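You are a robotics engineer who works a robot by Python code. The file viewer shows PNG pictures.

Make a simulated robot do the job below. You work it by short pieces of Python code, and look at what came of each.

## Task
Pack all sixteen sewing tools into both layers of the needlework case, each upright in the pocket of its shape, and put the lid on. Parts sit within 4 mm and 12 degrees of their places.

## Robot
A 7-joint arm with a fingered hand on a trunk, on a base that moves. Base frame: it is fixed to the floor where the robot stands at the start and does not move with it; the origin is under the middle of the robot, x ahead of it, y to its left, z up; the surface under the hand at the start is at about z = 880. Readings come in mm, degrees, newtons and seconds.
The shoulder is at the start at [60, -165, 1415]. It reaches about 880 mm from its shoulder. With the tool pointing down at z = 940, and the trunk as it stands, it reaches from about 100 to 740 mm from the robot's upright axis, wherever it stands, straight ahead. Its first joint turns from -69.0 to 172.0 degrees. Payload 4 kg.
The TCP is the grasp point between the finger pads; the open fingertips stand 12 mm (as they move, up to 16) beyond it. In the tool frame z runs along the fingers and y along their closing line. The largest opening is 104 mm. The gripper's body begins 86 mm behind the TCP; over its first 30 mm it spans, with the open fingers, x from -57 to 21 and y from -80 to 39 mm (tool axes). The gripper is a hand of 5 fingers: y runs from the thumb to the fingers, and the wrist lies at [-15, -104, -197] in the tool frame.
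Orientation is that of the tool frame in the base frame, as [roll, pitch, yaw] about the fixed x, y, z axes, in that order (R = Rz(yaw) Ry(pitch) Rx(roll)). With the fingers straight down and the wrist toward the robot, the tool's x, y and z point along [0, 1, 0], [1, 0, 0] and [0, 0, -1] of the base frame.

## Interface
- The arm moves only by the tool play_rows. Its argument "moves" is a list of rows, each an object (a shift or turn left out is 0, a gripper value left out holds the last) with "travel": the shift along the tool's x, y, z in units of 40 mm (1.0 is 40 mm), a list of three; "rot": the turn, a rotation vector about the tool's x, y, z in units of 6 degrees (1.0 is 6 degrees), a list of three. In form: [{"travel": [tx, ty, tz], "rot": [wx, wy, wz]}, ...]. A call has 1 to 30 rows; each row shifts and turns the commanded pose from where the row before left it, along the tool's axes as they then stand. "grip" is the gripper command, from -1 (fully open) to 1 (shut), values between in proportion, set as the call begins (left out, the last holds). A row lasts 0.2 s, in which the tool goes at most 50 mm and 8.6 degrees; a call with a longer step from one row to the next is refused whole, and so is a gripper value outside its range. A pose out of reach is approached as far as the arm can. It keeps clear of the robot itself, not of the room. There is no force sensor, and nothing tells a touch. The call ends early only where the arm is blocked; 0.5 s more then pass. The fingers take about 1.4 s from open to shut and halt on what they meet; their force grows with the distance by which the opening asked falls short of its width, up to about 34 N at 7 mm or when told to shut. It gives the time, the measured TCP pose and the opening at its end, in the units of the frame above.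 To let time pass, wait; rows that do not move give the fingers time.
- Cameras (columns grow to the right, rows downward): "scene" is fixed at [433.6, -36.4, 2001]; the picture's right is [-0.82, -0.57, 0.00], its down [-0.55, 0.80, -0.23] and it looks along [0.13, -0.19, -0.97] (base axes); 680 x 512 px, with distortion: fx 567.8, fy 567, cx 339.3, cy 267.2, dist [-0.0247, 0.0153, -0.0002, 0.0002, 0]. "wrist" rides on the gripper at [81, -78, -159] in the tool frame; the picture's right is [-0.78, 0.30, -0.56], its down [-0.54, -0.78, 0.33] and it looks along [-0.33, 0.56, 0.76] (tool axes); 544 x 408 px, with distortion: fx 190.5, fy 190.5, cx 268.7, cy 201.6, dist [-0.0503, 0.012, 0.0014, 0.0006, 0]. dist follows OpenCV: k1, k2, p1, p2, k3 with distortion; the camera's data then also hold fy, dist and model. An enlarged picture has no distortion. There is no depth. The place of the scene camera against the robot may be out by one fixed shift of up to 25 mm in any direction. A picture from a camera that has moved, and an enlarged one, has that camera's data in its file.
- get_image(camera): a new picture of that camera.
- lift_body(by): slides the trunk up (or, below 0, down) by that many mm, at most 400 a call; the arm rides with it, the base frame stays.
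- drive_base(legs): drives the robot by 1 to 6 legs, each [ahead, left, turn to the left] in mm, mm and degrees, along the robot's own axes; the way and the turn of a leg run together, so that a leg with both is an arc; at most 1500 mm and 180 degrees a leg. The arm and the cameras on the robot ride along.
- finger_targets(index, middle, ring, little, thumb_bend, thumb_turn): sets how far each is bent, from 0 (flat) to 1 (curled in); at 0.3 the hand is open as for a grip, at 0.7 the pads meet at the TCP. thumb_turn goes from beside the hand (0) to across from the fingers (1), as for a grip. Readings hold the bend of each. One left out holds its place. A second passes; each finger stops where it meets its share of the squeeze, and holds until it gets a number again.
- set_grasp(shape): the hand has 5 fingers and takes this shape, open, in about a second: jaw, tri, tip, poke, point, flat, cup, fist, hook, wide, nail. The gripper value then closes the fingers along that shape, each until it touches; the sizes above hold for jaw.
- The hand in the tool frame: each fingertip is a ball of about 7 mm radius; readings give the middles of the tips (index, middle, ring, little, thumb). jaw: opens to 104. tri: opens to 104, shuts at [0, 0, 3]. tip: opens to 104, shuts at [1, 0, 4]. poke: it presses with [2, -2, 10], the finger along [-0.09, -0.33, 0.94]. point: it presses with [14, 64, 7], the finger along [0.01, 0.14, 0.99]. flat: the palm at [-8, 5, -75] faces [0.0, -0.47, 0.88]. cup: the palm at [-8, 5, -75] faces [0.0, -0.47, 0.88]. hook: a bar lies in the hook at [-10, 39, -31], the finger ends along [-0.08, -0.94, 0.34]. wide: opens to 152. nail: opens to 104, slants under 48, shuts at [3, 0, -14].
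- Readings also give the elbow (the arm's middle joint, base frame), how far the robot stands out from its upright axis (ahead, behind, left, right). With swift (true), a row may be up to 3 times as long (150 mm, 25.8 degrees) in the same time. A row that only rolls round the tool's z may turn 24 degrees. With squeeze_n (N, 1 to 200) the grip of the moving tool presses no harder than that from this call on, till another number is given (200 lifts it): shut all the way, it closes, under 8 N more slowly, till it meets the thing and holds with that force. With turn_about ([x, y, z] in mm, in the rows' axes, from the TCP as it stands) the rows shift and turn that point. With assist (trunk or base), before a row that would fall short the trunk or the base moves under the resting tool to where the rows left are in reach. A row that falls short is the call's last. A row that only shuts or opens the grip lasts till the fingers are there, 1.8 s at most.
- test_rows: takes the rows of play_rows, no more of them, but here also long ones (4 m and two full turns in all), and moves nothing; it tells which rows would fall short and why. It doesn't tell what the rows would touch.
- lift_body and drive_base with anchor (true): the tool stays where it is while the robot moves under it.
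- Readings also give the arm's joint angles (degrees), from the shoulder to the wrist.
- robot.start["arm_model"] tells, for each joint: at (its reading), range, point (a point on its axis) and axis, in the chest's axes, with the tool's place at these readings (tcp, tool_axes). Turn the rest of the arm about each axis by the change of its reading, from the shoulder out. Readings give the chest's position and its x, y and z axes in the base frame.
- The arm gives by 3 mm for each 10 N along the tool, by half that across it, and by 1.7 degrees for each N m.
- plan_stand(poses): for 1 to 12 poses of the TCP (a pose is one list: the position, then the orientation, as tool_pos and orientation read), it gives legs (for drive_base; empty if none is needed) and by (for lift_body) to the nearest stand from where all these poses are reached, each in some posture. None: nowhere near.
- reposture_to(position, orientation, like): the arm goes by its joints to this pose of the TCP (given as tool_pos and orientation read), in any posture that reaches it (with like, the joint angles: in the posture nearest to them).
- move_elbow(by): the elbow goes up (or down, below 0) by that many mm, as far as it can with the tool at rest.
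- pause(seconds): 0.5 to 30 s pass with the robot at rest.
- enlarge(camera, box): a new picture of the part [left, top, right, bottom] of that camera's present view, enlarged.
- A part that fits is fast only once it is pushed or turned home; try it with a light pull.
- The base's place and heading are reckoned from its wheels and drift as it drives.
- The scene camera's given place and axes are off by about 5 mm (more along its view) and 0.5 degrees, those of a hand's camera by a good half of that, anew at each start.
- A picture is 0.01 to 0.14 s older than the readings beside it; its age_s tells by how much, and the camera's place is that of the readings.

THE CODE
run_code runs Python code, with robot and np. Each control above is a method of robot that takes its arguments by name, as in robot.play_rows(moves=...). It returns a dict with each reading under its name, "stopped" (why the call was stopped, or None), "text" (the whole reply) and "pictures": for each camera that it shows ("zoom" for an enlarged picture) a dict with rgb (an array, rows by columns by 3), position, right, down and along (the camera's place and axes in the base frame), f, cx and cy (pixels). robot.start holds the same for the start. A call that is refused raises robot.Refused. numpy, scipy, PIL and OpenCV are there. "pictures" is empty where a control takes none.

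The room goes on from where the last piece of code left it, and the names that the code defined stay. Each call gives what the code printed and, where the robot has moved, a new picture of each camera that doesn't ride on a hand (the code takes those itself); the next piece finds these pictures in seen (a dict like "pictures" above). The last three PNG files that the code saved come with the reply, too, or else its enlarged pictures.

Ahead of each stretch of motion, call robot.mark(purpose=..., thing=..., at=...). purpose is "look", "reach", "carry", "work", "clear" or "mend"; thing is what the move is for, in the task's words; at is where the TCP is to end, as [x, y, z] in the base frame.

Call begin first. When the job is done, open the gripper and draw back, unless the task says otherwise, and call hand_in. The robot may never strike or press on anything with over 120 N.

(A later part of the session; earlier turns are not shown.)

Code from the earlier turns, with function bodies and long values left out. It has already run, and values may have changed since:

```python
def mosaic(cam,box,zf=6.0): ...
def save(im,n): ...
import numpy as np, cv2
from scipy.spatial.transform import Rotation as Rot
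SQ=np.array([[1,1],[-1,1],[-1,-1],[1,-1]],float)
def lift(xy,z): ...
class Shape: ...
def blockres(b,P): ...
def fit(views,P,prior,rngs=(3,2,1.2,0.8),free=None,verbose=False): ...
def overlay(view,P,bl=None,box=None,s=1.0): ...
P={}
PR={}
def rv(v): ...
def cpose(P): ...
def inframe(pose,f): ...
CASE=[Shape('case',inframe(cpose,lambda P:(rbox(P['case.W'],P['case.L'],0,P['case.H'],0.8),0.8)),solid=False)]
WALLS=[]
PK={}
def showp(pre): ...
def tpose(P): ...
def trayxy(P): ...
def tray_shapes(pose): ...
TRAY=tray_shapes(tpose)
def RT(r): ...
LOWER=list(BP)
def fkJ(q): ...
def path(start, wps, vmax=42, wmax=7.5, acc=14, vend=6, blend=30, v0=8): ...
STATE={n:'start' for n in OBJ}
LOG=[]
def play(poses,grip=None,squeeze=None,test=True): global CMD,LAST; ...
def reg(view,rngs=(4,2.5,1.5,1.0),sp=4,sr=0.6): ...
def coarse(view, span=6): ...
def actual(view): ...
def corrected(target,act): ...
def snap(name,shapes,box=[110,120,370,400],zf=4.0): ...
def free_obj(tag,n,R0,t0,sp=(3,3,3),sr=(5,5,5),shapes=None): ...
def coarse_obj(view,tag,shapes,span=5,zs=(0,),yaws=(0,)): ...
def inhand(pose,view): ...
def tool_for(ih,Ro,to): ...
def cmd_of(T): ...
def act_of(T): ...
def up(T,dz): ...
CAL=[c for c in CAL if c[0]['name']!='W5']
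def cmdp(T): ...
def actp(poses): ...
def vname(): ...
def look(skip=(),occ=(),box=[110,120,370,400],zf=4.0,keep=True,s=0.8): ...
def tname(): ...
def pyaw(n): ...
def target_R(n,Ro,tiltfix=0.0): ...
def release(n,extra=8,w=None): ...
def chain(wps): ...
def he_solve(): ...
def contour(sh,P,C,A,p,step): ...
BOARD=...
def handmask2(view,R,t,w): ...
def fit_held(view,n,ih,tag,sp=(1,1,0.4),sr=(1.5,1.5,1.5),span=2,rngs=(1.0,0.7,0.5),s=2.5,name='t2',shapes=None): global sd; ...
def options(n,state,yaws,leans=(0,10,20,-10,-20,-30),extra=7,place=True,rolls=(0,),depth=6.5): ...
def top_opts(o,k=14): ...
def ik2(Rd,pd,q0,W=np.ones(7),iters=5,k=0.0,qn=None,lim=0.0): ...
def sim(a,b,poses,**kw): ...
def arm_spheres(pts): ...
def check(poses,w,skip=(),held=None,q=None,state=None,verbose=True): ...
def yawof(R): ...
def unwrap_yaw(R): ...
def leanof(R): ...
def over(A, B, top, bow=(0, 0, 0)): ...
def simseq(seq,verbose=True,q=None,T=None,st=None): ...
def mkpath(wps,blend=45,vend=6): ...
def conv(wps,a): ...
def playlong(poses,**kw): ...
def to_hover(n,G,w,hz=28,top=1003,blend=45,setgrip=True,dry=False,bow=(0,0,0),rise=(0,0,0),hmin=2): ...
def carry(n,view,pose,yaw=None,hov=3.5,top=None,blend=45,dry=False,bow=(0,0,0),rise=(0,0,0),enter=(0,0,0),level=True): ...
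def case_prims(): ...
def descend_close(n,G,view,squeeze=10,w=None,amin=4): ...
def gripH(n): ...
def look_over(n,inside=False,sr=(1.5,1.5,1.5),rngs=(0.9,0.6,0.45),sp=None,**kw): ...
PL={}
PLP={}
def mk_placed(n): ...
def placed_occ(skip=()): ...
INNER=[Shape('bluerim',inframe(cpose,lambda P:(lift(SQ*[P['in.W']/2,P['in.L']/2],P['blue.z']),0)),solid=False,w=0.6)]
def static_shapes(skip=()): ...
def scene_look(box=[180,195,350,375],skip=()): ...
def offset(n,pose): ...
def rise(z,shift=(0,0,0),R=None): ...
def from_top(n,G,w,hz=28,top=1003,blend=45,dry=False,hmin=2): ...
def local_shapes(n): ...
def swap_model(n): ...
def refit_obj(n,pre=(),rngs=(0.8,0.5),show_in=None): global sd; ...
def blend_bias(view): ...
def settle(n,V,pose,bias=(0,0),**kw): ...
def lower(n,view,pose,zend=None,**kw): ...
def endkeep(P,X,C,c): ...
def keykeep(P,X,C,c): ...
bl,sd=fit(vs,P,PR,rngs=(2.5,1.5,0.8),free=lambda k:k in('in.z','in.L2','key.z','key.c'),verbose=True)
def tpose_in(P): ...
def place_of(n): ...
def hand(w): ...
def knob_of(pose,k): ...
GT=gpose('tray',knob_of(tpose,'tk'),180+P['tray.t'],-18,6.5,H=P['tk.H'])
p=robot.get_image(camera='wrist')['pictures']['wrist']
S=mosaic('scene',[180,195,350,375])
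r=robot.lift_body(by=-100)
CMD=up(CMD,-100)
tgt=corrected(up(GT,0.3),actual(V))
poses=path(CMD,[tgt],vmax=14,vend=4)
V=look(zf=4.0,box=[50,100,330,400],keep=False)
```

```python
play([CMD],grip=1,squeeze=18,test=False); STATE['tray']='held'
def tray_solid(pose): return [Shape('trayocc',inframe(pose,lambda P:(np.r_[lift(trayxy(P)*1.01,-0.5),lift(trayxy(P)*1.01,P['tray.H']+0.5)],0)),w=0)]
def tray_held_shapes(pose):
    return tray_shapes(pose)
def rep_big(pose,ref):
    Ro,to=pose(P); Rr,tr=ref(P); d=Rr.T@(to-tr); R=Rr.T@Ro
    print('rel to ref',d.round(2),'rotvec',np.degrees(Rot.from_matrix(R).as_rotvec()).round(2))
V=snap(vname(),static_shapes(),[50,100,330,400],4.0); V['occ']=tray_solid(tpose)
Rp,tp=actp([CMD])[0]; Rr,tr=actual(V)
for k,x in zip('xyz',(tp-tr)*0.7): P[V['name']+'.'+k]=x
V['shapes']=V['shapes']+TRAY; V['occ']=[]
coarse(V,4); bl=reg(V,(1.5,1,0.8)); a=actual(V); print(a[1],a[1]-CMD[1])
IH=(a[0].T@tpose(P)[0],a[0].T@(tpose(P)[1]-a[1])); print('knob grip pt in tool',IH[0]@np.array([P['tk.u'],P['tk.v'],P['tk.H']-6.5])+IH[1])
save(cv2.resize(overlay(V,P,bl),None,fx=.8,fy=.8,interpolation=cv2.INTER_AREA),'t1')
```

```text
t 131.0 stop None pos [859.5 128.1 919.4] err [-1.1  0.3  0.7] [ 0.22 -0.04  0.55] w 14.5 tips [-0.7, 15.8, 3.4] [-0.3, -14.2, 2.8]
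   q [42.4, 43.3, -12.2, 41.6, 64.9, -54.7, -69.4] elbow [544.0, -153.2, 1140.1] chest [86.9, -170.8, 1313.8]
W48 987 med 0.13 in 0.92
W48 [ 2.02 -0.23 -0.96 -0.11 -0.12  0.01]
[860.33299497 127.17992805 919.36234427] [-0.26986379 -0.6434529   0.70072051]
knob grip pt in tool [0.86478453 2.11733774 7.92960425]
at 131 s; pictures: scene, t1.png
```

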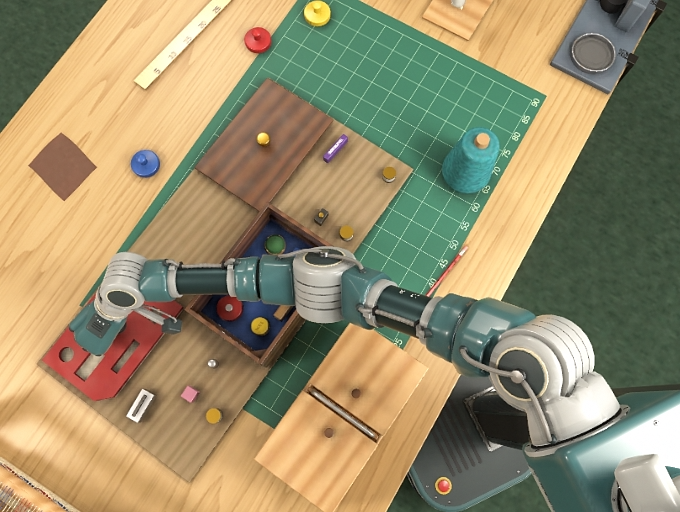

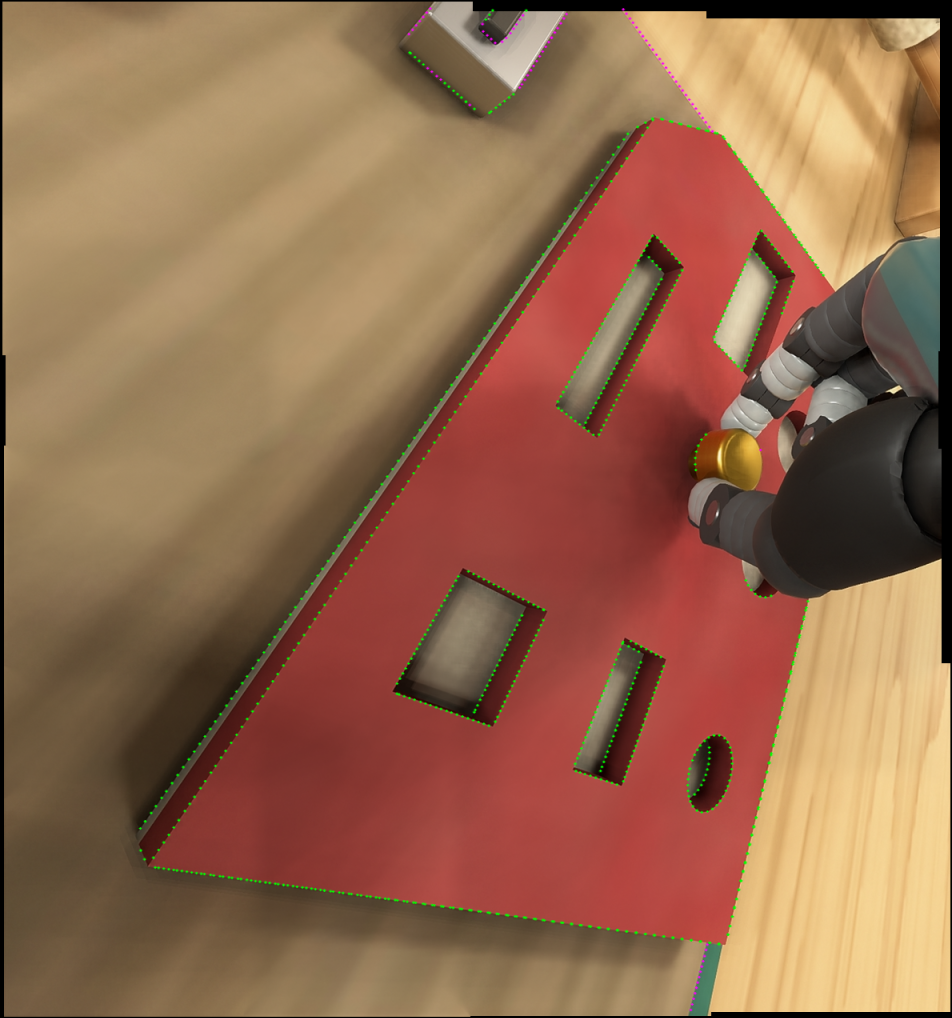

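```python
prev=None
for c,r in LOG:
    if prev is not None and r['gripper_width']<prev-4 : print(r['t'],r['gripper_width'],r['fingertips'][0],r['fingertips'][4],r.get('bend'))
    prev=r['gripper_width']
z=robot.enlarge(camera='wrist',box=[235,195,325,275])['pictures']['zoom']; save(cv2.resize(z['rgb'],None,fx=1.6,fy=1.6,interpolation=cv2.INTER_CUBIC),'t1')
```

```text
11.2 18.3 [-0.3, 17.0, 3.8] [0.4, -14.2, 2.8] [0.62, 0.97, 0.99, 1.0, 0.65, 1.0]
26.1 24.4 [-0.6, 16.7, 4.5] [0.4, -21.4, 3.0] [0.62, 0.97, 0.99, 1.0, 0.6, 1.0]
40.4 47.4 [-0.1, 30.2, 3.8] [0.4, -32.6, 2.6] [0.52, 0.94, 0.97, 0.98, 0.5, 1.0]
54.0 40.7 [-1.0, 27.3, 4.0] [-0.5, -29.1, 3.2] [0.54, 0.96, 0.98, 0.99, 0.53, 1.0]
69.4 36.7 [0.2, 23.5, 3.9] [-0.2, -28.2, 2.9] [0.57, 0.94, 0.96, 0.97, 0.55, 1.0]
85.2 76.3 [-0.1, 44.2, 4.1] [0.1, -44.5, 3.3] [0.41, 0.96, 0.98, 0.99, 0.42, 1.0]
97.4 47.3 [-0.2, 30.3, 4.2] [-0.1, -31.6, 2.6] [0.51, 0.93, 0.95, 0.96, 0.52, 1.0]
99.8 28.8 [0.6, 20.9, 4.0] [-0.5, -22.1, 2.5] [0.59, 0.96, 0.98, 0.99, 0.59, 1.0]
112.0 37.8 [0.3, 26.3, 4.1] [-0.4, -26.6, 2.6] [0.54, 0.93, 0.95, 0.96, 0.55, 1.0]
114.4 16.7 [0.4, 12.6, 4.6] [0.1, -18.3, 2.9] [0.65, 0.94, 0.97, 0.98, 0.62, 1.0]
122.8 24.8 [0.0, 20.4, 3.6] [1.0, -21.7, 2.8] [0.59, 0.93, 0.95, 0.96, 0.61, 1.0]
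131.0 14.5 [-0.7, 15.8, 3.4] [-0.3, -14.2, 2.8] [0.63, 0.97, 0.99, 1.0, 0.65, 1.0]
at 131 s; pictures: t1.png
```

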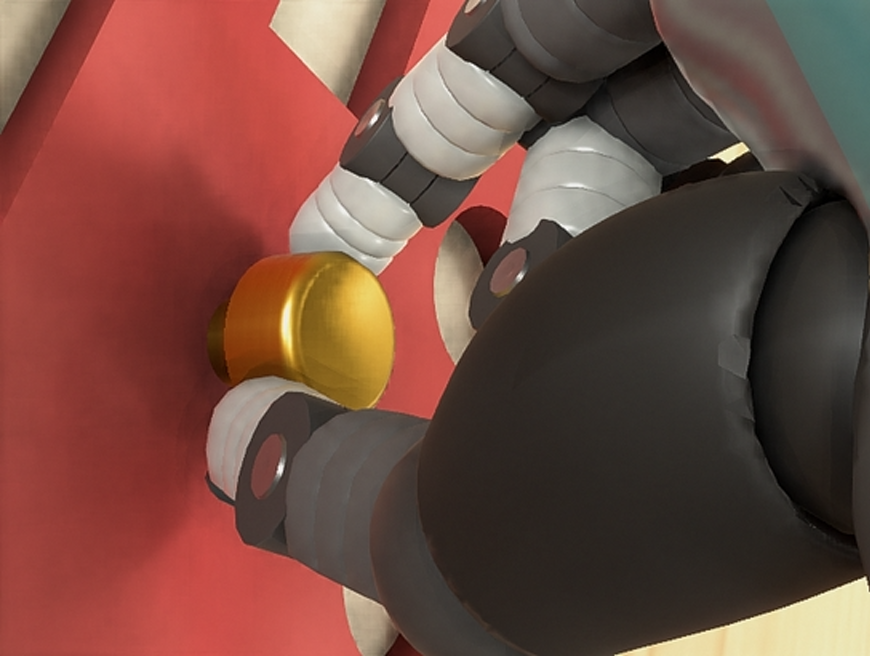

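```python
robot.mark(purpose='carry',thing='upper tray',at=[669,-119,960])
r=robot.lift_body(by=100); LAST=r; CMD=up(CMD,100); print(r['text']); print('err',RT(r)[1]-CMD[1])
def look_big(n,shapes,solid,box=[50,100,330,400],zf=4.0,sp=(2,2,2),sr=(3,3,2),span=0,rngs=(3,2,1.2,0.8,0.6),keep=False,hocc=(),regspan=4):
    global IH,sd
    v=snap(vname(),static_shapes(),box,zf); nm=v['name']
    Rp,tp=actp([CMD])[0]; Rr,tr=actual(v)
    for k,x in zip('xyz',(tp-tr)*0.7): P[nm+'.'+k]=x
    # pose of the held thing relative to the camera first
    Ra,ta=actual(v); tag=tname(); pose,shp=free_obj(tag,n,Ra@IH[0],Ra@IH[1]+ta,sp,sr,shapes)
    Vo=dict(v,shapes=shp,step=5,occ=list(hocc),mask=handmask2(v,Ra,ta,v['r']['gripper_width']+2)|v['mask'])
    if span: print('coarse',coarse_obj(Vo,tag,shp,span))
    blo,sd=fit([Vo],P,PR,rngs=rngs,free=lambda k:k.startswith(tag+'.'),verbose=True); showp(tag)
    IH=inhand(pose,v); im=overlay(Vo,P,blo)
    v['occ']=solid(pose)
    if regspan: coarse(v,regspan)
    bl=reg(v,(1.5,1,0.8)); a=actual(v)
    print('actual',a[1].round(2),'minus predicted',(a[1]-tp).round(2),'minus cmd',(a[1]-CMD[1]).round(2),np.degrees(Rot.from_matrix(a[0]@CMD[0].T).as_rotvec()).round(2))
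    if keep: CAL.append((v,CMD))
    im=overlay(dict(v,p=dict(v['p'],rgb=im)),P,bl)
    save(cv2.resize(im,None,fx=.8,fy=.8,interpolation=cv2.INTER_AREA),'t1')
    Ro,to=a[0]@IH[0],a[0]@IH[1]+a[1]
    return v,(lambda P:(Ro,to))
IH0=IH
V,pose=look_big('tray',tray_shapes,tray_solid,rngs=(5,3,2,1.2,0.8,0.6)); rep_big(pose,tpose)
```

```text
t: 132.9
tool_pos: [859.0, 129.5, 1019.0]
orientation: [179.9, 17.9, -179.2]
gripper_width: 14.4
shape: tip
bend: [0.63, 1.0, 1.0, 1.0, 0.65, 1.0]
fingertips: [[1.6, 14.7, 4.1], [-8.3, -2.0, -58.8], [-25.2, -4.9, -65.7], [-37.3, -4.6, -71.1], [-0.3, -14.2, 2.8]]
joint angles: [42.1, 43.2, -11.7, 41.9, 64.6, -54.8, -69.2]
elbow: [543.4, -155.5, 1242.5]
trunk travel left (down, up): [-910.0, 0.0]
robot x, y, heading: [75.6, -173.9, 60.5]
stands out: [684.0, 240.0, 240.0, 597.0]
chest position: [87.6, -170.7, 1415.3]
chest axes: [[0.4944, 0.8692, -0.0029], [-0.8692, 0.4944, 0.0042], [0.0051, 0.0005, 1.0]]
err [-1.60285876  1.67661905  0.33837623]
W49 1051 med 0.12 in 1.0
c42.x=-0.3±0.0 | c42.y=-0.1±0.0 | c42.z=-0.2±0.0 | c42.a=-0.8±0.0 | c42.b=0.6±0.0 | c42.c=0.6±0.0
W49 211 med 0.16 in 0.9
W49 [ 2.11 -0.69 -0.07 -0.11  0.03  0.02]
actual [ 860.39  128.1  1018.69] minus predicted [-0.49 -0.58 -0.74] minus cmd [-0.21  0.27  0.03] [ 0.13 -0.    0.65]
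rel to ref [-0.37  0.69 99.11] rotvec [-0.87  0.73  0.58]
at 133 s; pictures: scene, t1.png
```

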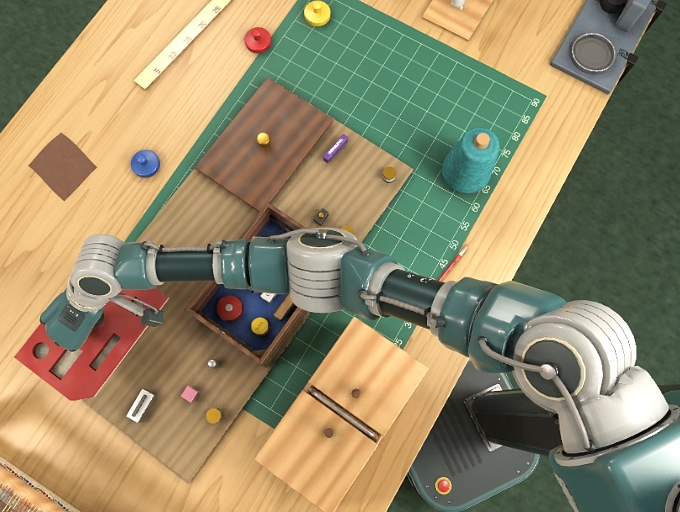

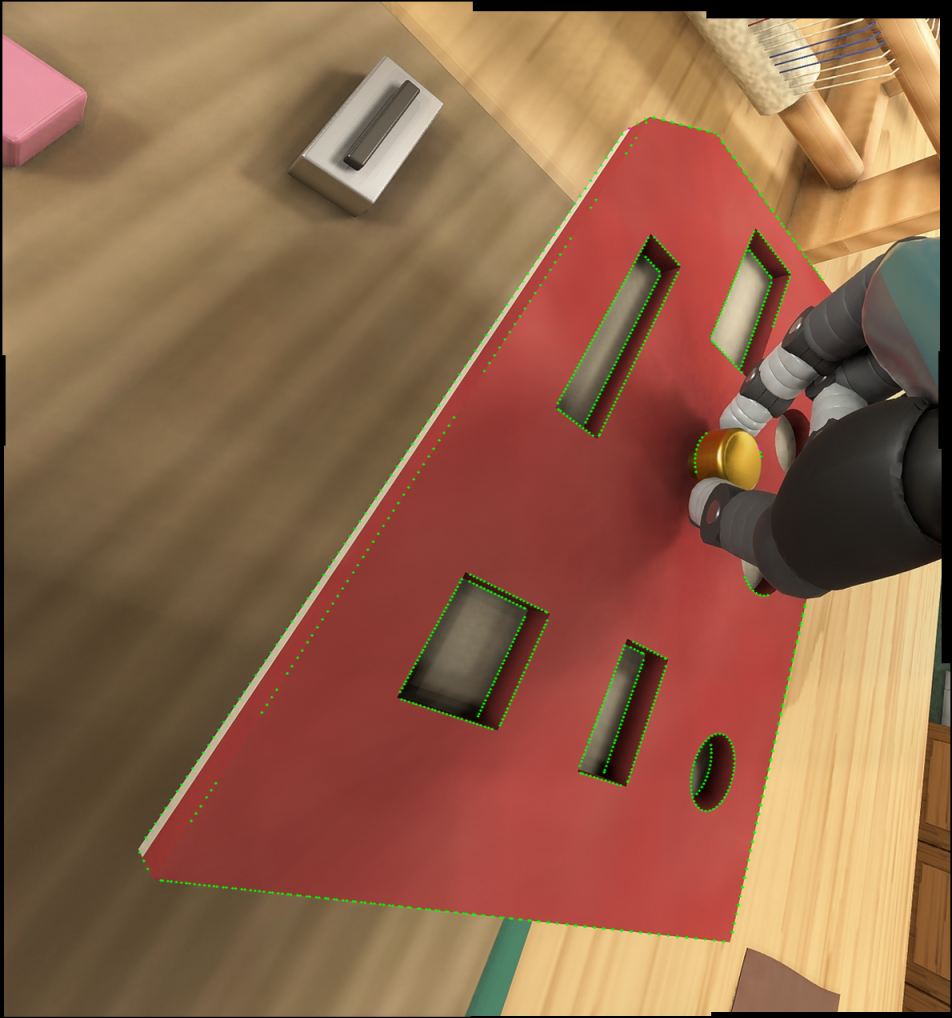

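```python
RIM=P['zb']+P['case.H']
def big_pts(n,ih):
    if n=='tray':
        q=trayxy(P); xy=np.concatenate([np.linspace(q[i],q[(i+1)%5],14) for i in range(5)]); X=np.r_[lift(xy,0),lift(xy,P['tray.H'])]
    else:
        q=SQ*[88,128]; xy=np.concatenate([np.linspace(q[i],q[(i+1)%4],14) for i in range(4)]); X=np.r_[lift(xy,0),lift(xy,13)]
    return X@ih[0].T+ih[1]
def in_case(d,rot=(0,0,0),piv=(0,0,0)):
    # pose of a flat thing whose point piv (own frame) is at its centred, rim-level place + d
    Rc,tc=cpose(P); R=Rc@rv(rot); piv=np.array(piv,float)
    return R,tc+Rc@(piv+np.array(d)+[0,0,P['case.H']])-R@piv
CORNER=(-P['tray.W']/2,-P['tray.L']/2,0)
a=actual(V); OFF=(a[0]@CMD[0].T,a[1]-CMD[1])
T1=tool_for(IH,*in_case((35,42,14),(0.8,-2.8,0),CORNER))
poses=mkpath([cmdp(T1)],45,5)
poses=path(CMD,[cmdp(T1)],vmax=34,vend=5)
res=check(actp(poses),22,held=big_pts('tray',IH)); assert res[2][0]>8 and res[1][0]>8
play(poses)
V,pose=look_big('tray',tray_shapes,tray_solid,box=[20,100,330,408]); rep_big(pose,lambda P:in_case((0,0,0)))
```

```text
n=10 hand (36.7, 'wall', 5) arm (179.4, 'cone', 9) held (16.7, 'wall', 7) jm 28 ikerr 0.0 q [-38.  51.  32. 104.  71. -43. -51.] elbow [ 436. -431. 1245.]
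t 136.0 stop None pos [ 699.4  -78.4 1019. ] err [-1.8  1.6 -0. ] [-0.08  0.02  0.08] w 14.4 tips [1.6, 14.7, 4.1] [-0.3, -14.2, 2.8]
   q [-36.8, 50.2, 31.7, 104.2, 69.3, -44.9, -50.1] elbow [429.9, -432.3, 1236.0] chest [85.6, -172.1, 1414.2]
W50 1070 med 0.15 in 0.99
c43.x=0.1±0.0 | c43.y=-0.0±0.0 | c43.z=-0.2±0.0 | c43.a=-0.1±0.0 | c43.b=0.2±0.0 | c43.c=0.3±0.0
W50 974 med 0.5 in 0.72
W50 [ 0.8   1.32 -0.11 -0.06  0.07 -0.06]
actual [ 699.85  -80.21 1018.82] minus predicted [-0.89 -0.98 -1.44] minus cmd [-1.35 -0.25 -0.23] [-0.15 -0.02  0.12]
rel to ref [33.96 40.8  17.84] rotvec [ 0.44 -2.43  0.14]
at 136 s; pictures: scene, t1.png
```

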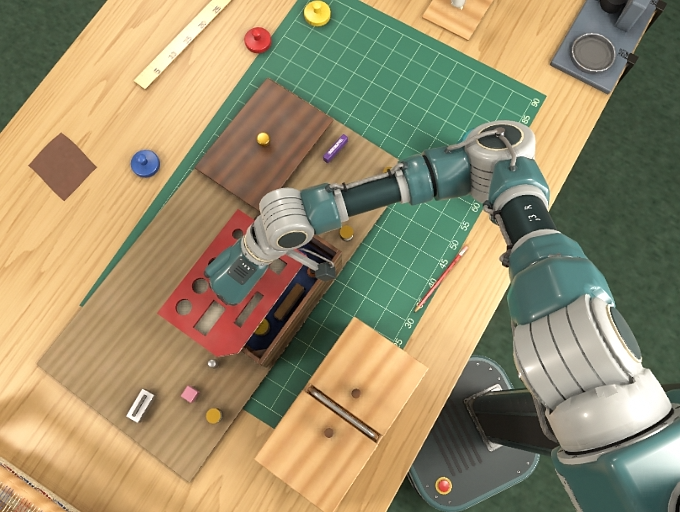

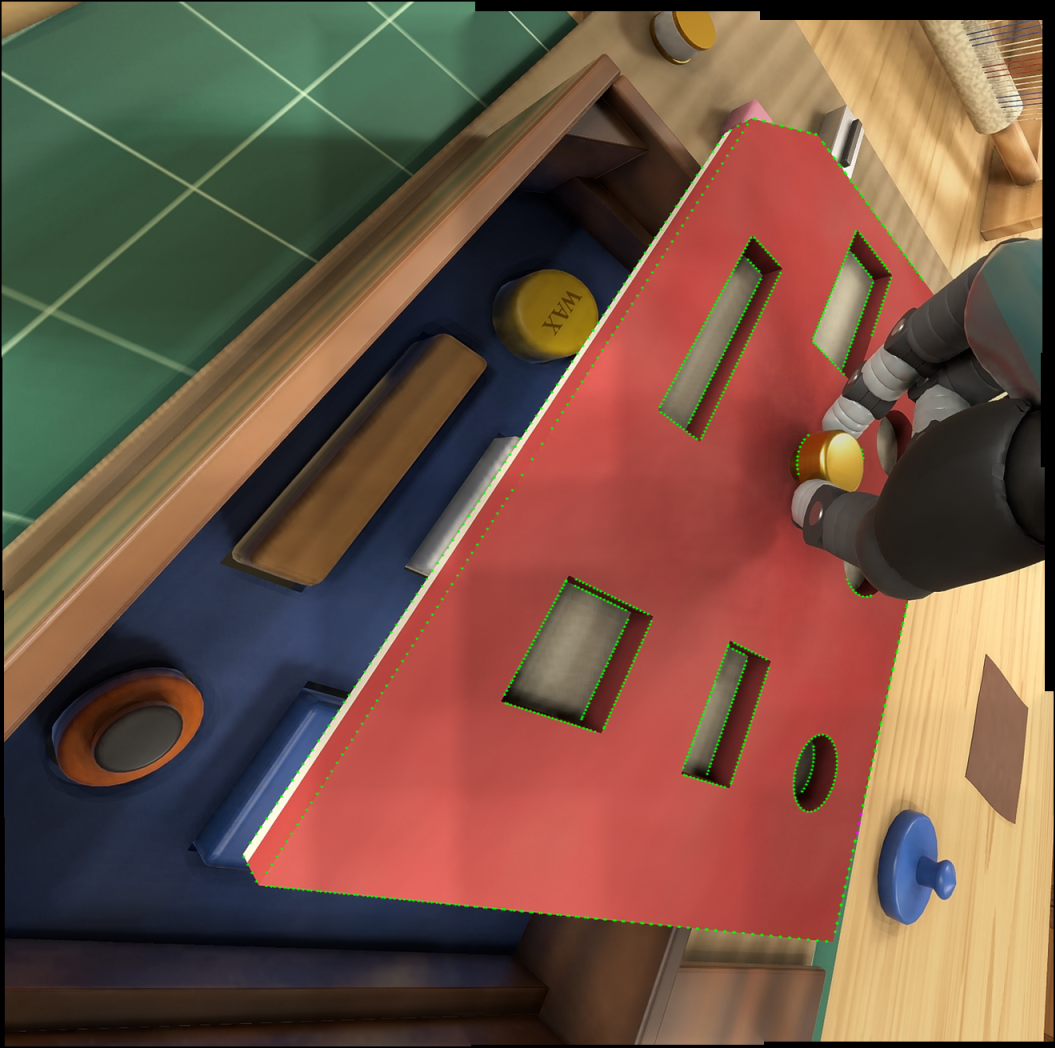

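```python
bl=reg(V,(1.5,1,0.8)); save(overlay(V,P,bl),'t1')
for b in bl:
    try: print(b[1].name,len(b[2]['n']),end=' | ')
    except Exception as e: print(e)
print(bl[0][2].keys()); print([s.name for s in CASE+WALLS+BOARD+INNER])
```

```text
W50 970 med 0.49 in 0.72
W50 [ 0.8   1.32 -0.11 -0.06  0.07 -0.06]
case 136 | casein 140 | board 132 | bar 57 | white 16 | lev 20 | chalk 3 | pink 10 | spC_top 19 | spC_bot 14 | spC_thr 16 | wax 20 | bottle 32 | cap 41 | bluerim 70 | pwax 24 | pchalk 32 | pbar 69 | phooks 40 | pbottle 41 | lid 38 | dict_keys(['i', 'j', 't', 'n', 'm', 'obs', 'w', 'sc'])
['case', 'casein', 'wall', 'wall', 'wall', 'wall', 'board', 'bluerim']
at 136 s; pictures: t1.png
```

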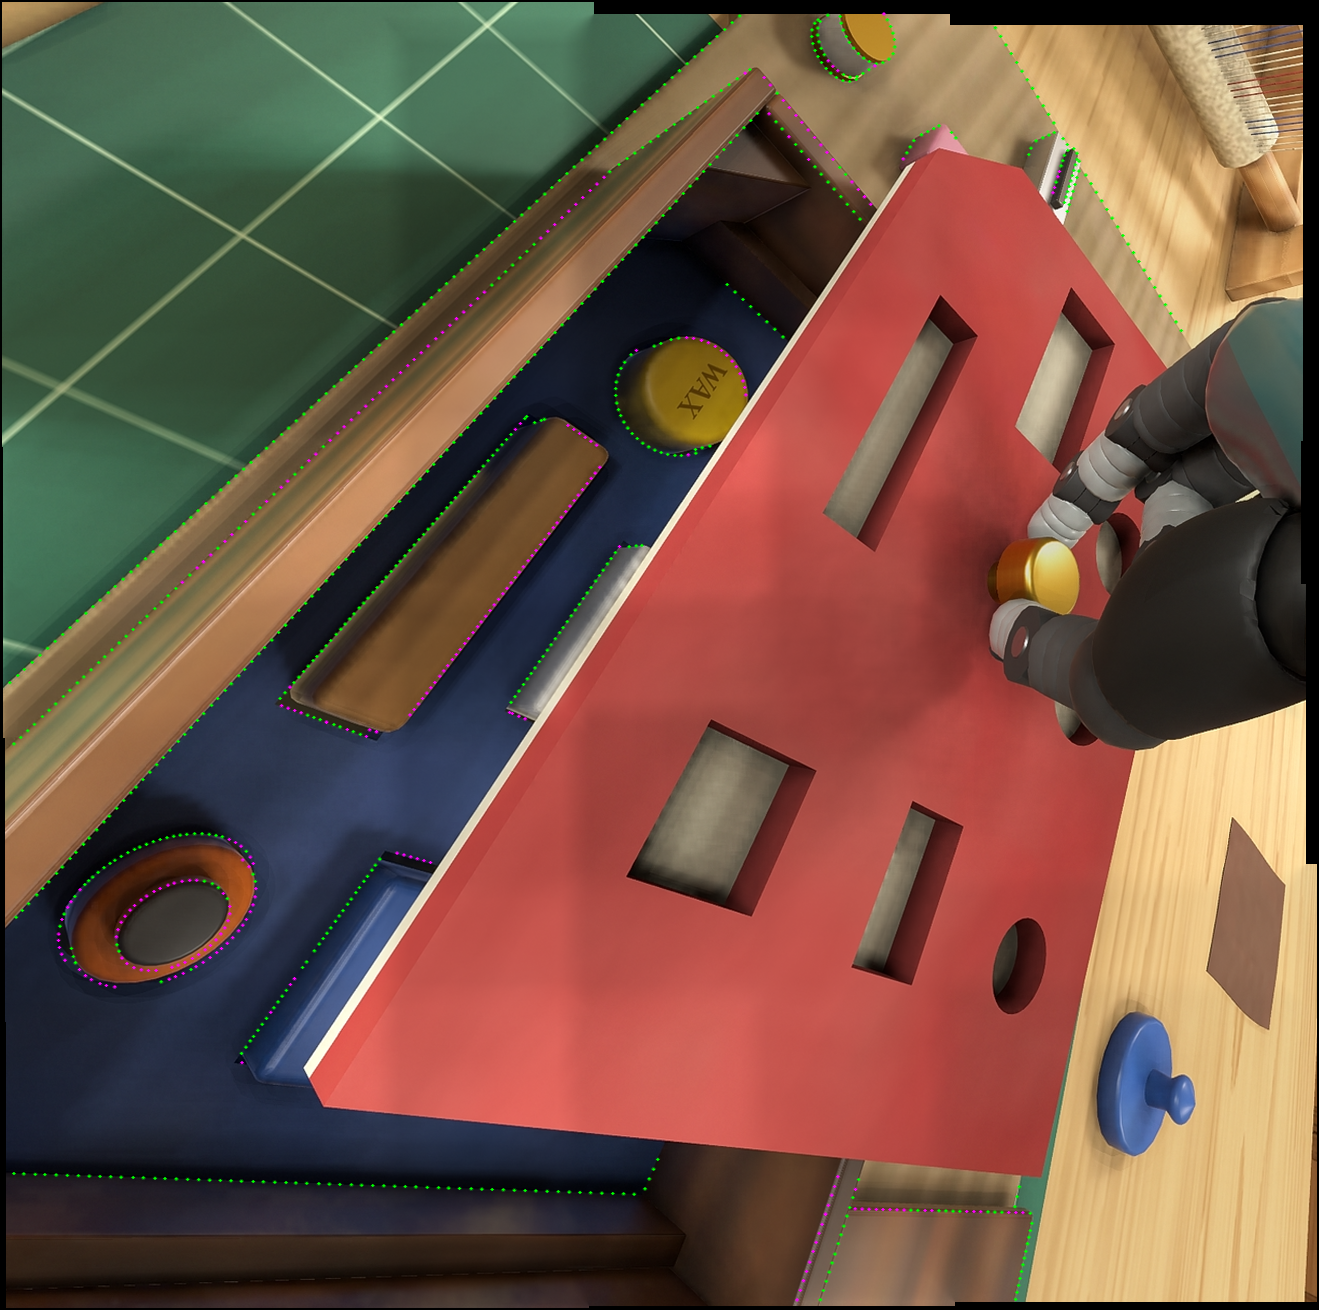

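```python
def bstat(bl):
    out=[]
    for b in bl:
        r=blockres(b,P); out.append(f"{b[1].name}:{len(r)}:{np.median(r):+.2f}/{np.median(np.abs(r)):.2f}")
    print(' '.join(out))
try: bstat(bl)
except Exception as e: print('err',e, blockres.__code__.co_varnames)
solids=[s for s in V['shapes'] if s.solid and s.name not in('case','board')]
V2=dict(V,shapes=CASE+WALLS+INNER+[PK[n][0] for n in PK],occ=V['occ']+[s for n in LOWER for s in PL[n]])
bl=reg(V2,(1.5,1,0.8,0.6)); 
try: bstat(bl)
except Exception as e: pass
a=actual(V2); print(a[1]-CMD[1],np.degrees(Rot.from_matrix(a[0]@CMD[0].T).as_rotvec()).round(2))
save(overlay(V2,P,bl),'t1')
```

```text
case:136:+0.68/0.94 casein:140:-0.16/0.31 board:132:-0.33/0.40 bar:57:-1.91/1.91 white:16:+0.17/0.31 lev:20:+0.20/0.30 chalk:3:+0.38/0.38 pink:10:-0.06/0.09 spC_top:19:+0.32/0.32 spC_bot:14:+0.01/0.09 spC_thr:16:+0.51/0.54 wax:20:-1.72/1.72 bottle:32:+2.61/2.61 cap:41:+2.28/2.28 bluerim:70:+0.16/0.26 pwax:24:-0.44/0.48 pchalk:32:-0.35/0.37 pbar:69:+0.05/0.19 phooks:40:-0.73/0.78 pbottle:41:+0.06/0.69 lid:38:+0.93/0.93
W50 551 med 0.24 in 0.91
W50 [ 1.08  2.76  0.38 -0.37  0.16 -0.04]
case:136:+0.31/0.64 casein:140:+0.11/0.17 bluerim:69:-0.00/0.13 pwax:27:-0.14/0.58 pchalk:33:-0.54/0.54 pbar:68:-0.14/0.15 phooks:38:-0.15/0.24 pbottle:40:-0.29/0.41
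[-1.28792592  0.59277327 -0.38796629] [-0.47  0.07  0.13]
at 136 s; pictures: t1.png
```

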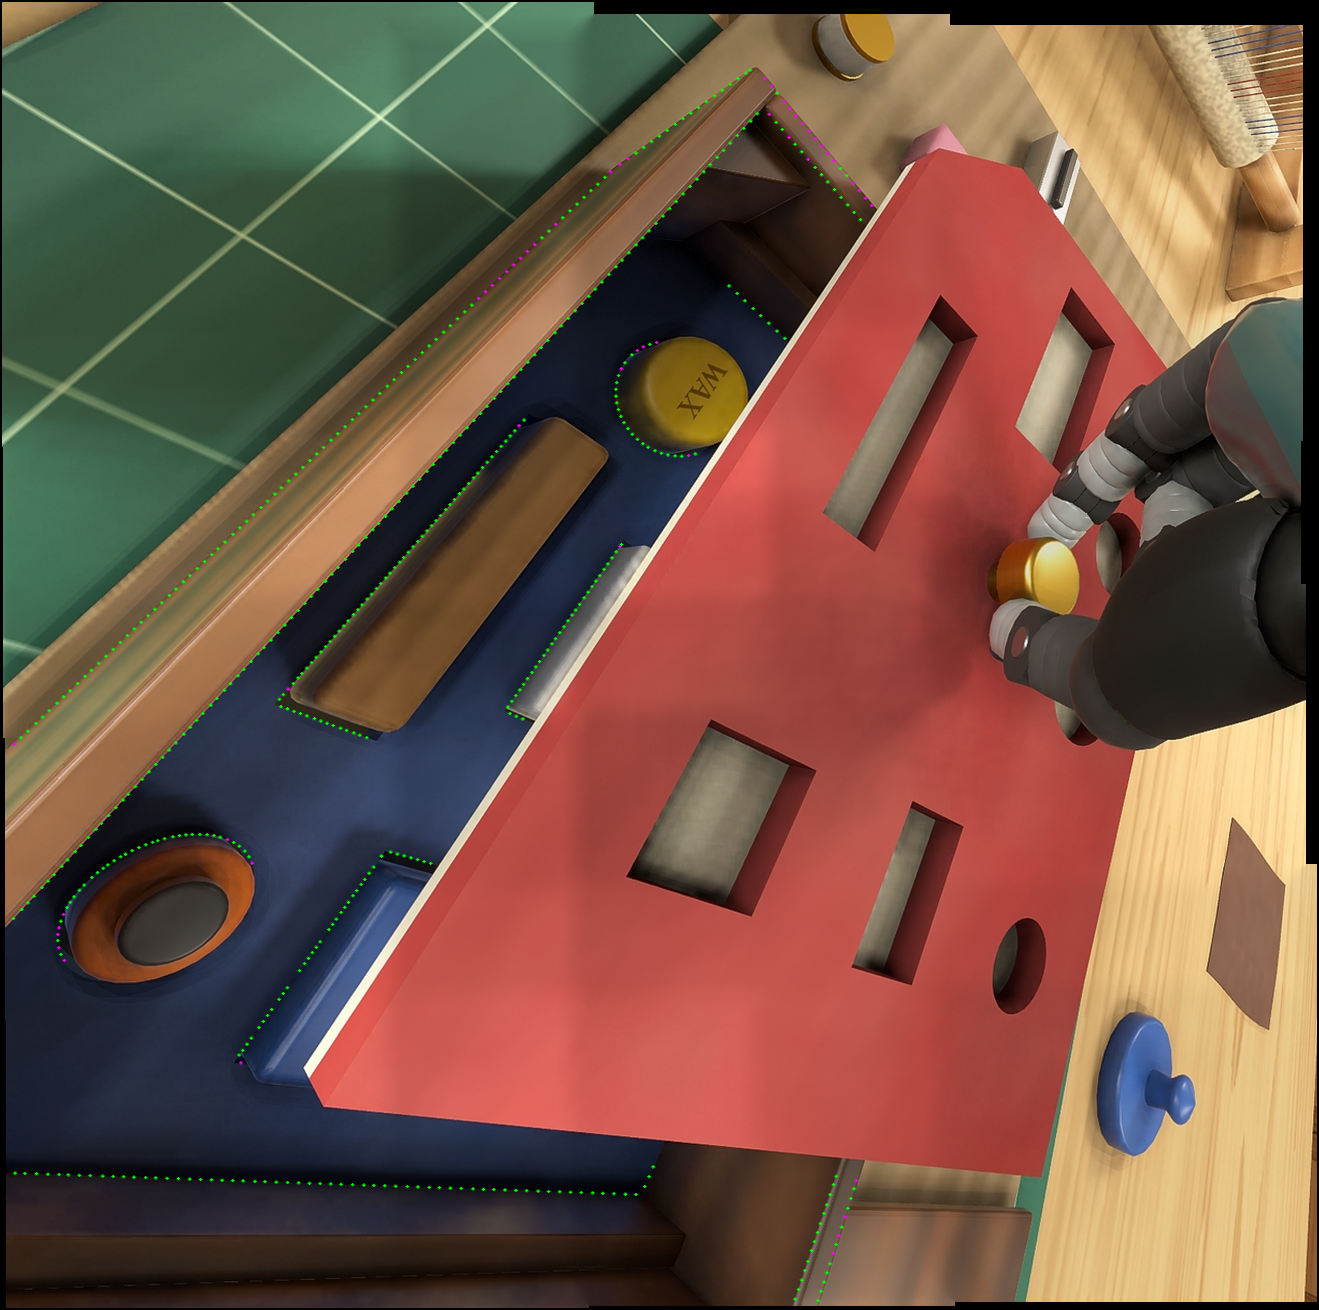

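```python
OFF=(rv([-0.3,0.03,0.12]),np.array([-1.3,0.2,-0.3]))
TILT=(1.0,-3.5,0)
T=tool_for(IH,*in_case((1.3,1.3,3.2),TILT,CORNER))
Tm=tool_for(IH,*in_case((6,7,7),TILT,CORNER))
poses=path(CMD,[cmd_of(Tm),cmd_of(T)],vmax=20,vend=3,blend=8)
res=check([act_of(p) for p in poses],22,held=big_pts('tray',IH)); assert res[2][0]>2 and res[1][0]>8
play(poses)
_ssh=static_shapes
V,pose=look_big('tray',tray_shapes,tray_solid,box=[20,100,330,408],sp=(1,1,1),sr=(1,1,1),rngs=(1.5,1,0.7,0.5))
def rep_corner(pose,piv=CORNER):
    Ro,to=pose(P); Rc,tc=in_case((0,0,0)); piv=np.array(piv)
    print('corner',(Rc.T@(Ro@piv+to-tc)-piv).round(2),'centre',(Rc.T@(to-tc)).round(2),'rot',np.degrees(Rot.from_matrix(Rc.T@Ro).as_rotvec()).round(2))
rep_corner(pose)
bl=reg(V,(0.8,)); bstat(bl); save(overlay(V,P,bl),'t2')
```

```text
n=4 hand (63.3, 'wall', 0) arm (170.8, 'cone', 1) held (3.8, 'wall', 3) jm 20 ikerr 0.0 q [-46.  43.  38. 109.  71. -43. -57.] elbow [ 384. -459. 1236.]
t 137.2 stop None pos [ 665.7 -122.  1011.1] err [-2.4 -1.3 -0.2] [0.12 0.02 0.29] w 14.4 tips [1.6, 14.7, 4.1] [-0.3, -14.2, 2.8]
   q [-46.2, 42.5, 38.3, 110.1, 70.9, -42.8, -56.2] elbow [379.5, -462.9, 1234.2] chest [84.4, -174.4, 1413.7]
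W51 1076 med 0.14 in 1.0
c44.x=-0.1±0.0 | c44.y=0.0±0.0 | c44.z=-0.0±0.0 | c44.a=0.0±0.0 | c44.b=0.3±0.0 | c44.c=-0.0±0.0
W51 665 med 0.2 in 0.92
W51 [ 0.38  1.8   0.33 -0.13  0.    0.01]
actual [ 665.2  -121.62 1011.19] minus predicted [-2.15 -1.55 -1.31] minus cmd [-2.93 -0.91 -0.1 ] [ 0.04 -0.07  0.28]
corner [-0.21  0.32  2.87] centre [-0.64  0.38 10.28] rot [ 1.35 -3.35  0.11]
W51 665 med 0.2 in 0.92
W51 [ 0.37  1.8   0.33 -0.14  0.    0.01]
case:172:-0.06/0.16 casein:104:-0.27/0.32 board:169:+0.12/0.13 btn:20:+0.29/0.29 white:25:+0.10/0.22 lev:24:+0.18/0.23 pink:9:-0.05/0.05 spA_bot:16:-0.31/0.44 spA_thr:14:-0.24/0.73 spC_top:23:+0.23/0.23 spC_bot:13:+0.03/0.08 spC_thr:16:+0.47/0.50 cap:3:+1.39/1.39 pwax:7:+0.09/0.13 lid:50:+0.17/0.19
at 137 s; pictures: scene, t1.png, t2.png
```

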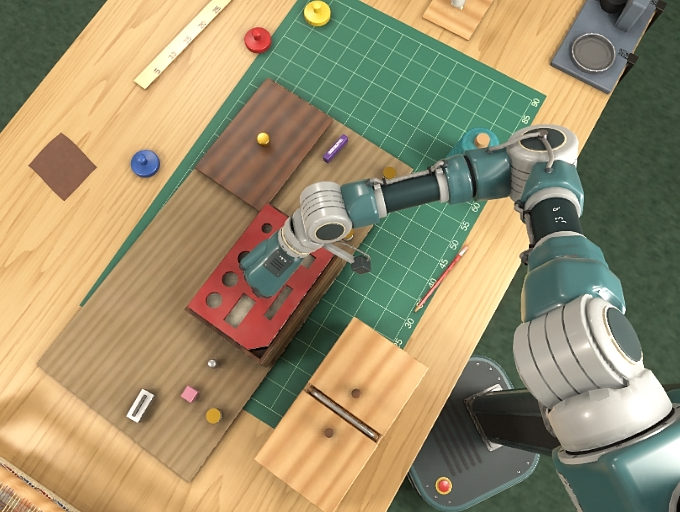

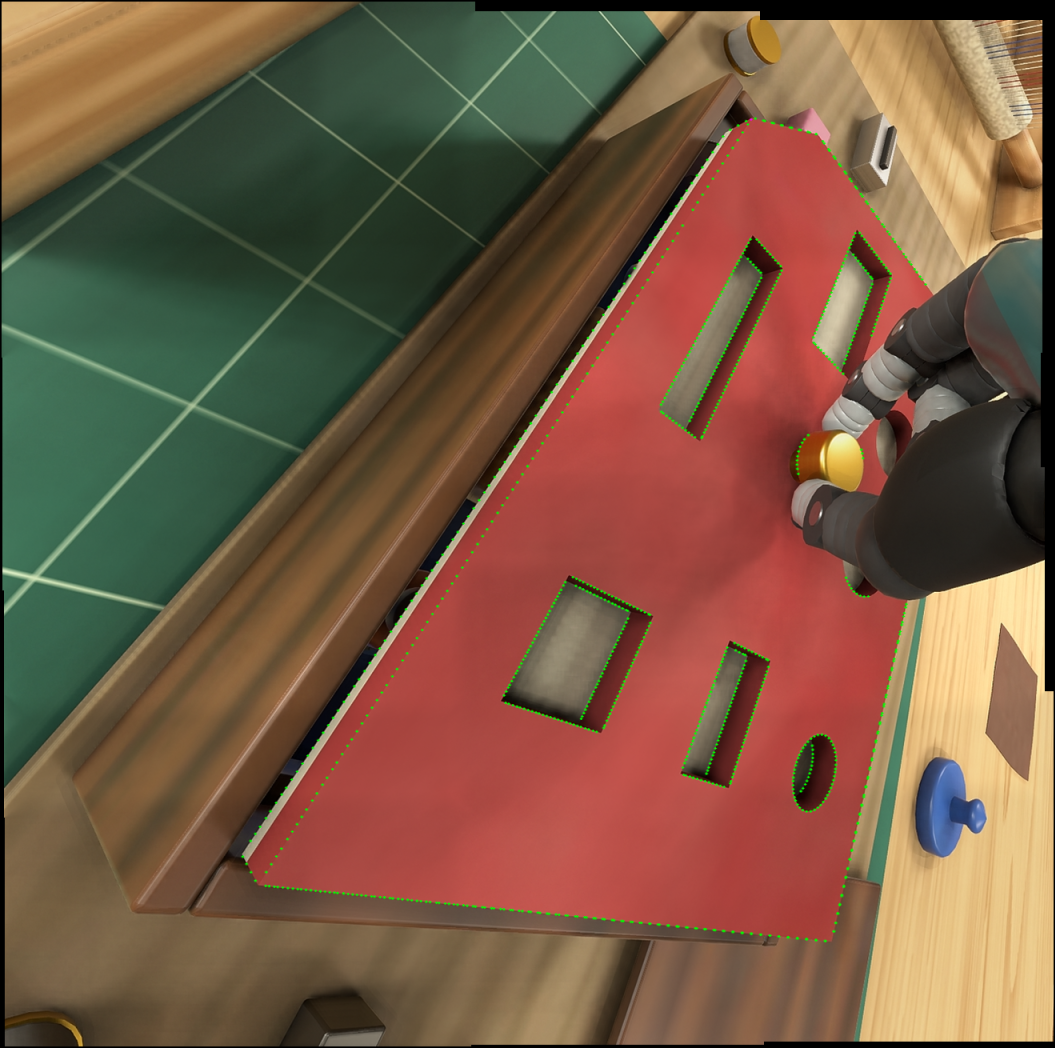

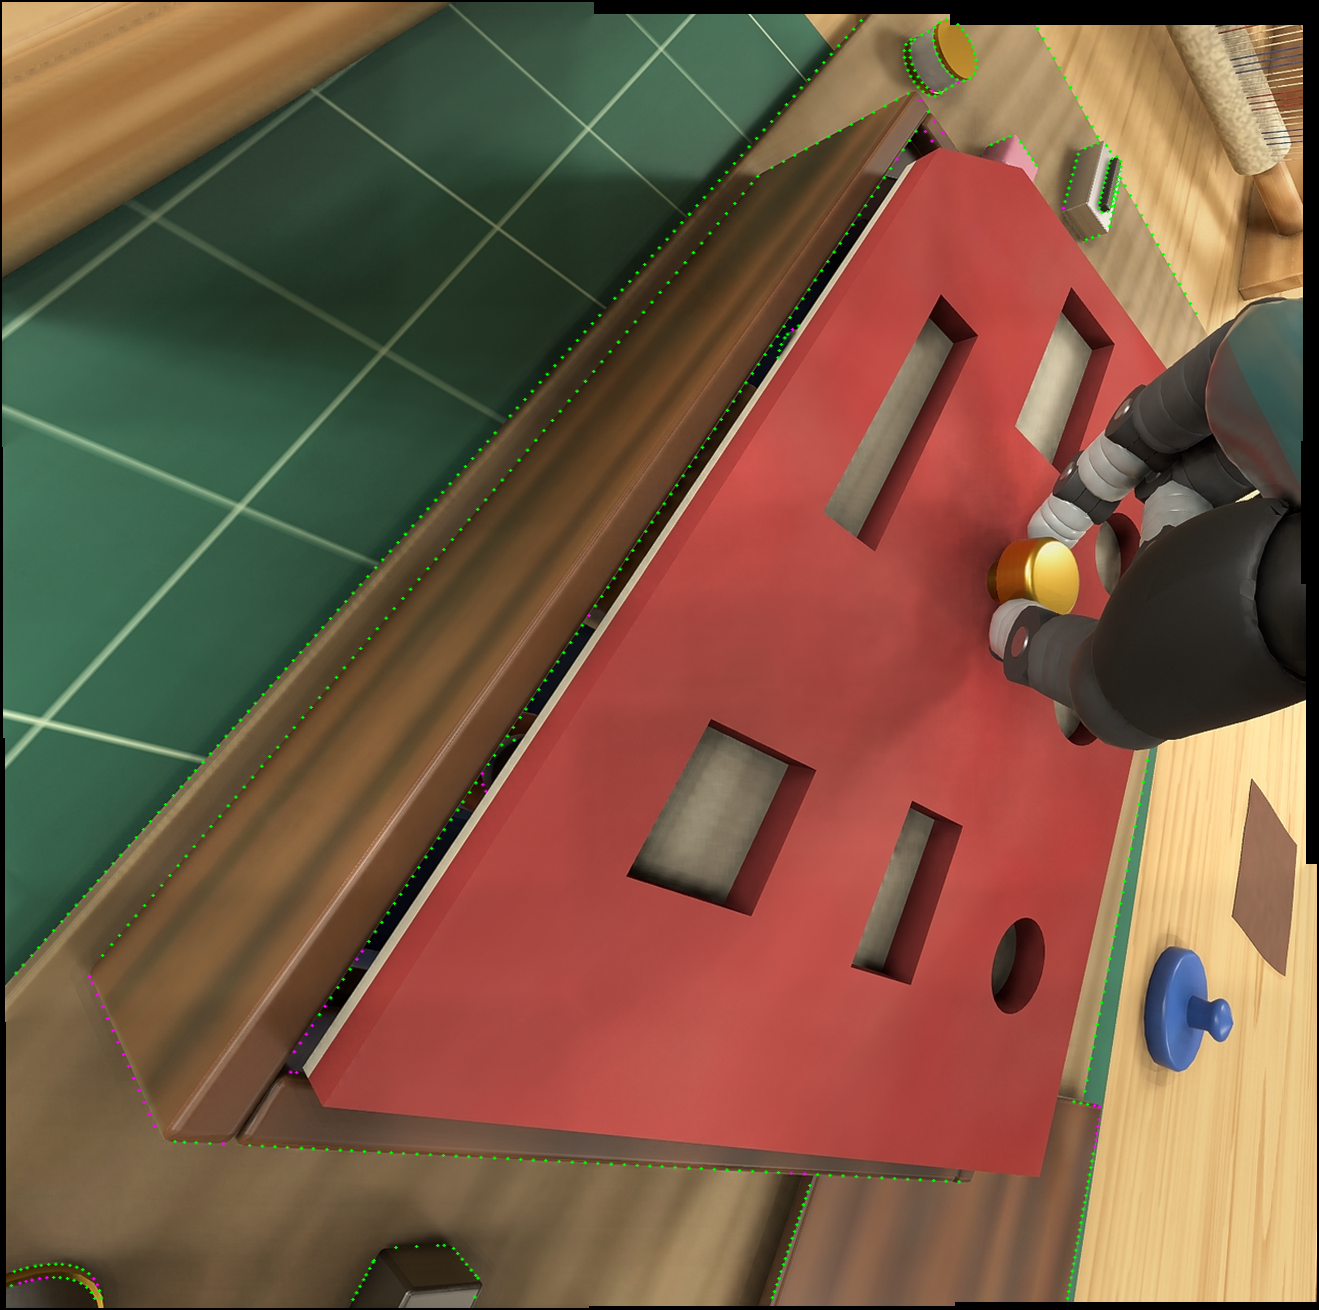

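```python
def off_now(V):
    a=actual(V); return a[0]@CMD[0].T,a[1]-CMD[1]
o=off_now(V); OFF=(rv([-0.03,-0.05,0.25]),0.75*o[1]+0.25*np.array([-1.3,0.2,-0.3]))
seq=[((0.9,0.9,1.5),(1.2,-3.5,0)),((0.8,0.8,-1.2),(1.2,-3.5,0)),((0.2,0.1,-3.6),(1.1,-3.4,0))]
poses=[cmd_of(tool_for(IH,*in_case(d,r_,CORNER))) for d,r_ in seq]
play(poses)
V,pose=look_big('tray',tray_shapes,tray_solid,box=[20,100,330,408],sp=(1,1,1),sr=(1,1,1),rngs=(1.5,1,0.7,0.5)); rep_corner(pose)
```

```text
t 138.2 stop None pos [ 666.9 -122.9 1005.1] err [-1.4 -1.7  0.7] [ 0.01 -0.1   0.36] w 14.4 tips [1.6, 14.7, 4.1] [-0.3, -14.2, 2.8]
   q [-45.6, 42.5, 37.2, 109.4, 70.2, -42.3, -56.4] elbow [381.4, -458.9, 1234.7] chest [84.5, -174.3, 1413.7]
W52 1077 med 0.15 in 1.0
c45.x=0.0±0.0 | c45.y=0.0±0.0 | c45.z=-0.0±0.0 | c45.a=0.1±0.0 | c45.b=-0.1±0.0 | c45.c=-0.2±0.0
W52 638 med 0.91 in 0.52
W52 [-1.71  0.06 -1.35 -0.08 -0.24 -0.17]
actual [ 665.28 -122.19 1003.77] minus predicted [-2.25 -1.66 -1.91] minus cmd [-3.03 -1.02 -0.68] [ 0.02 -0.31  0.25]
corner [-0.39  0.01 -4.91] centre [-0.33 -0.29  2.85] rot [ 1.21 -3.79 -0.16]
at 138 s; pictures: scene, t1.png
```

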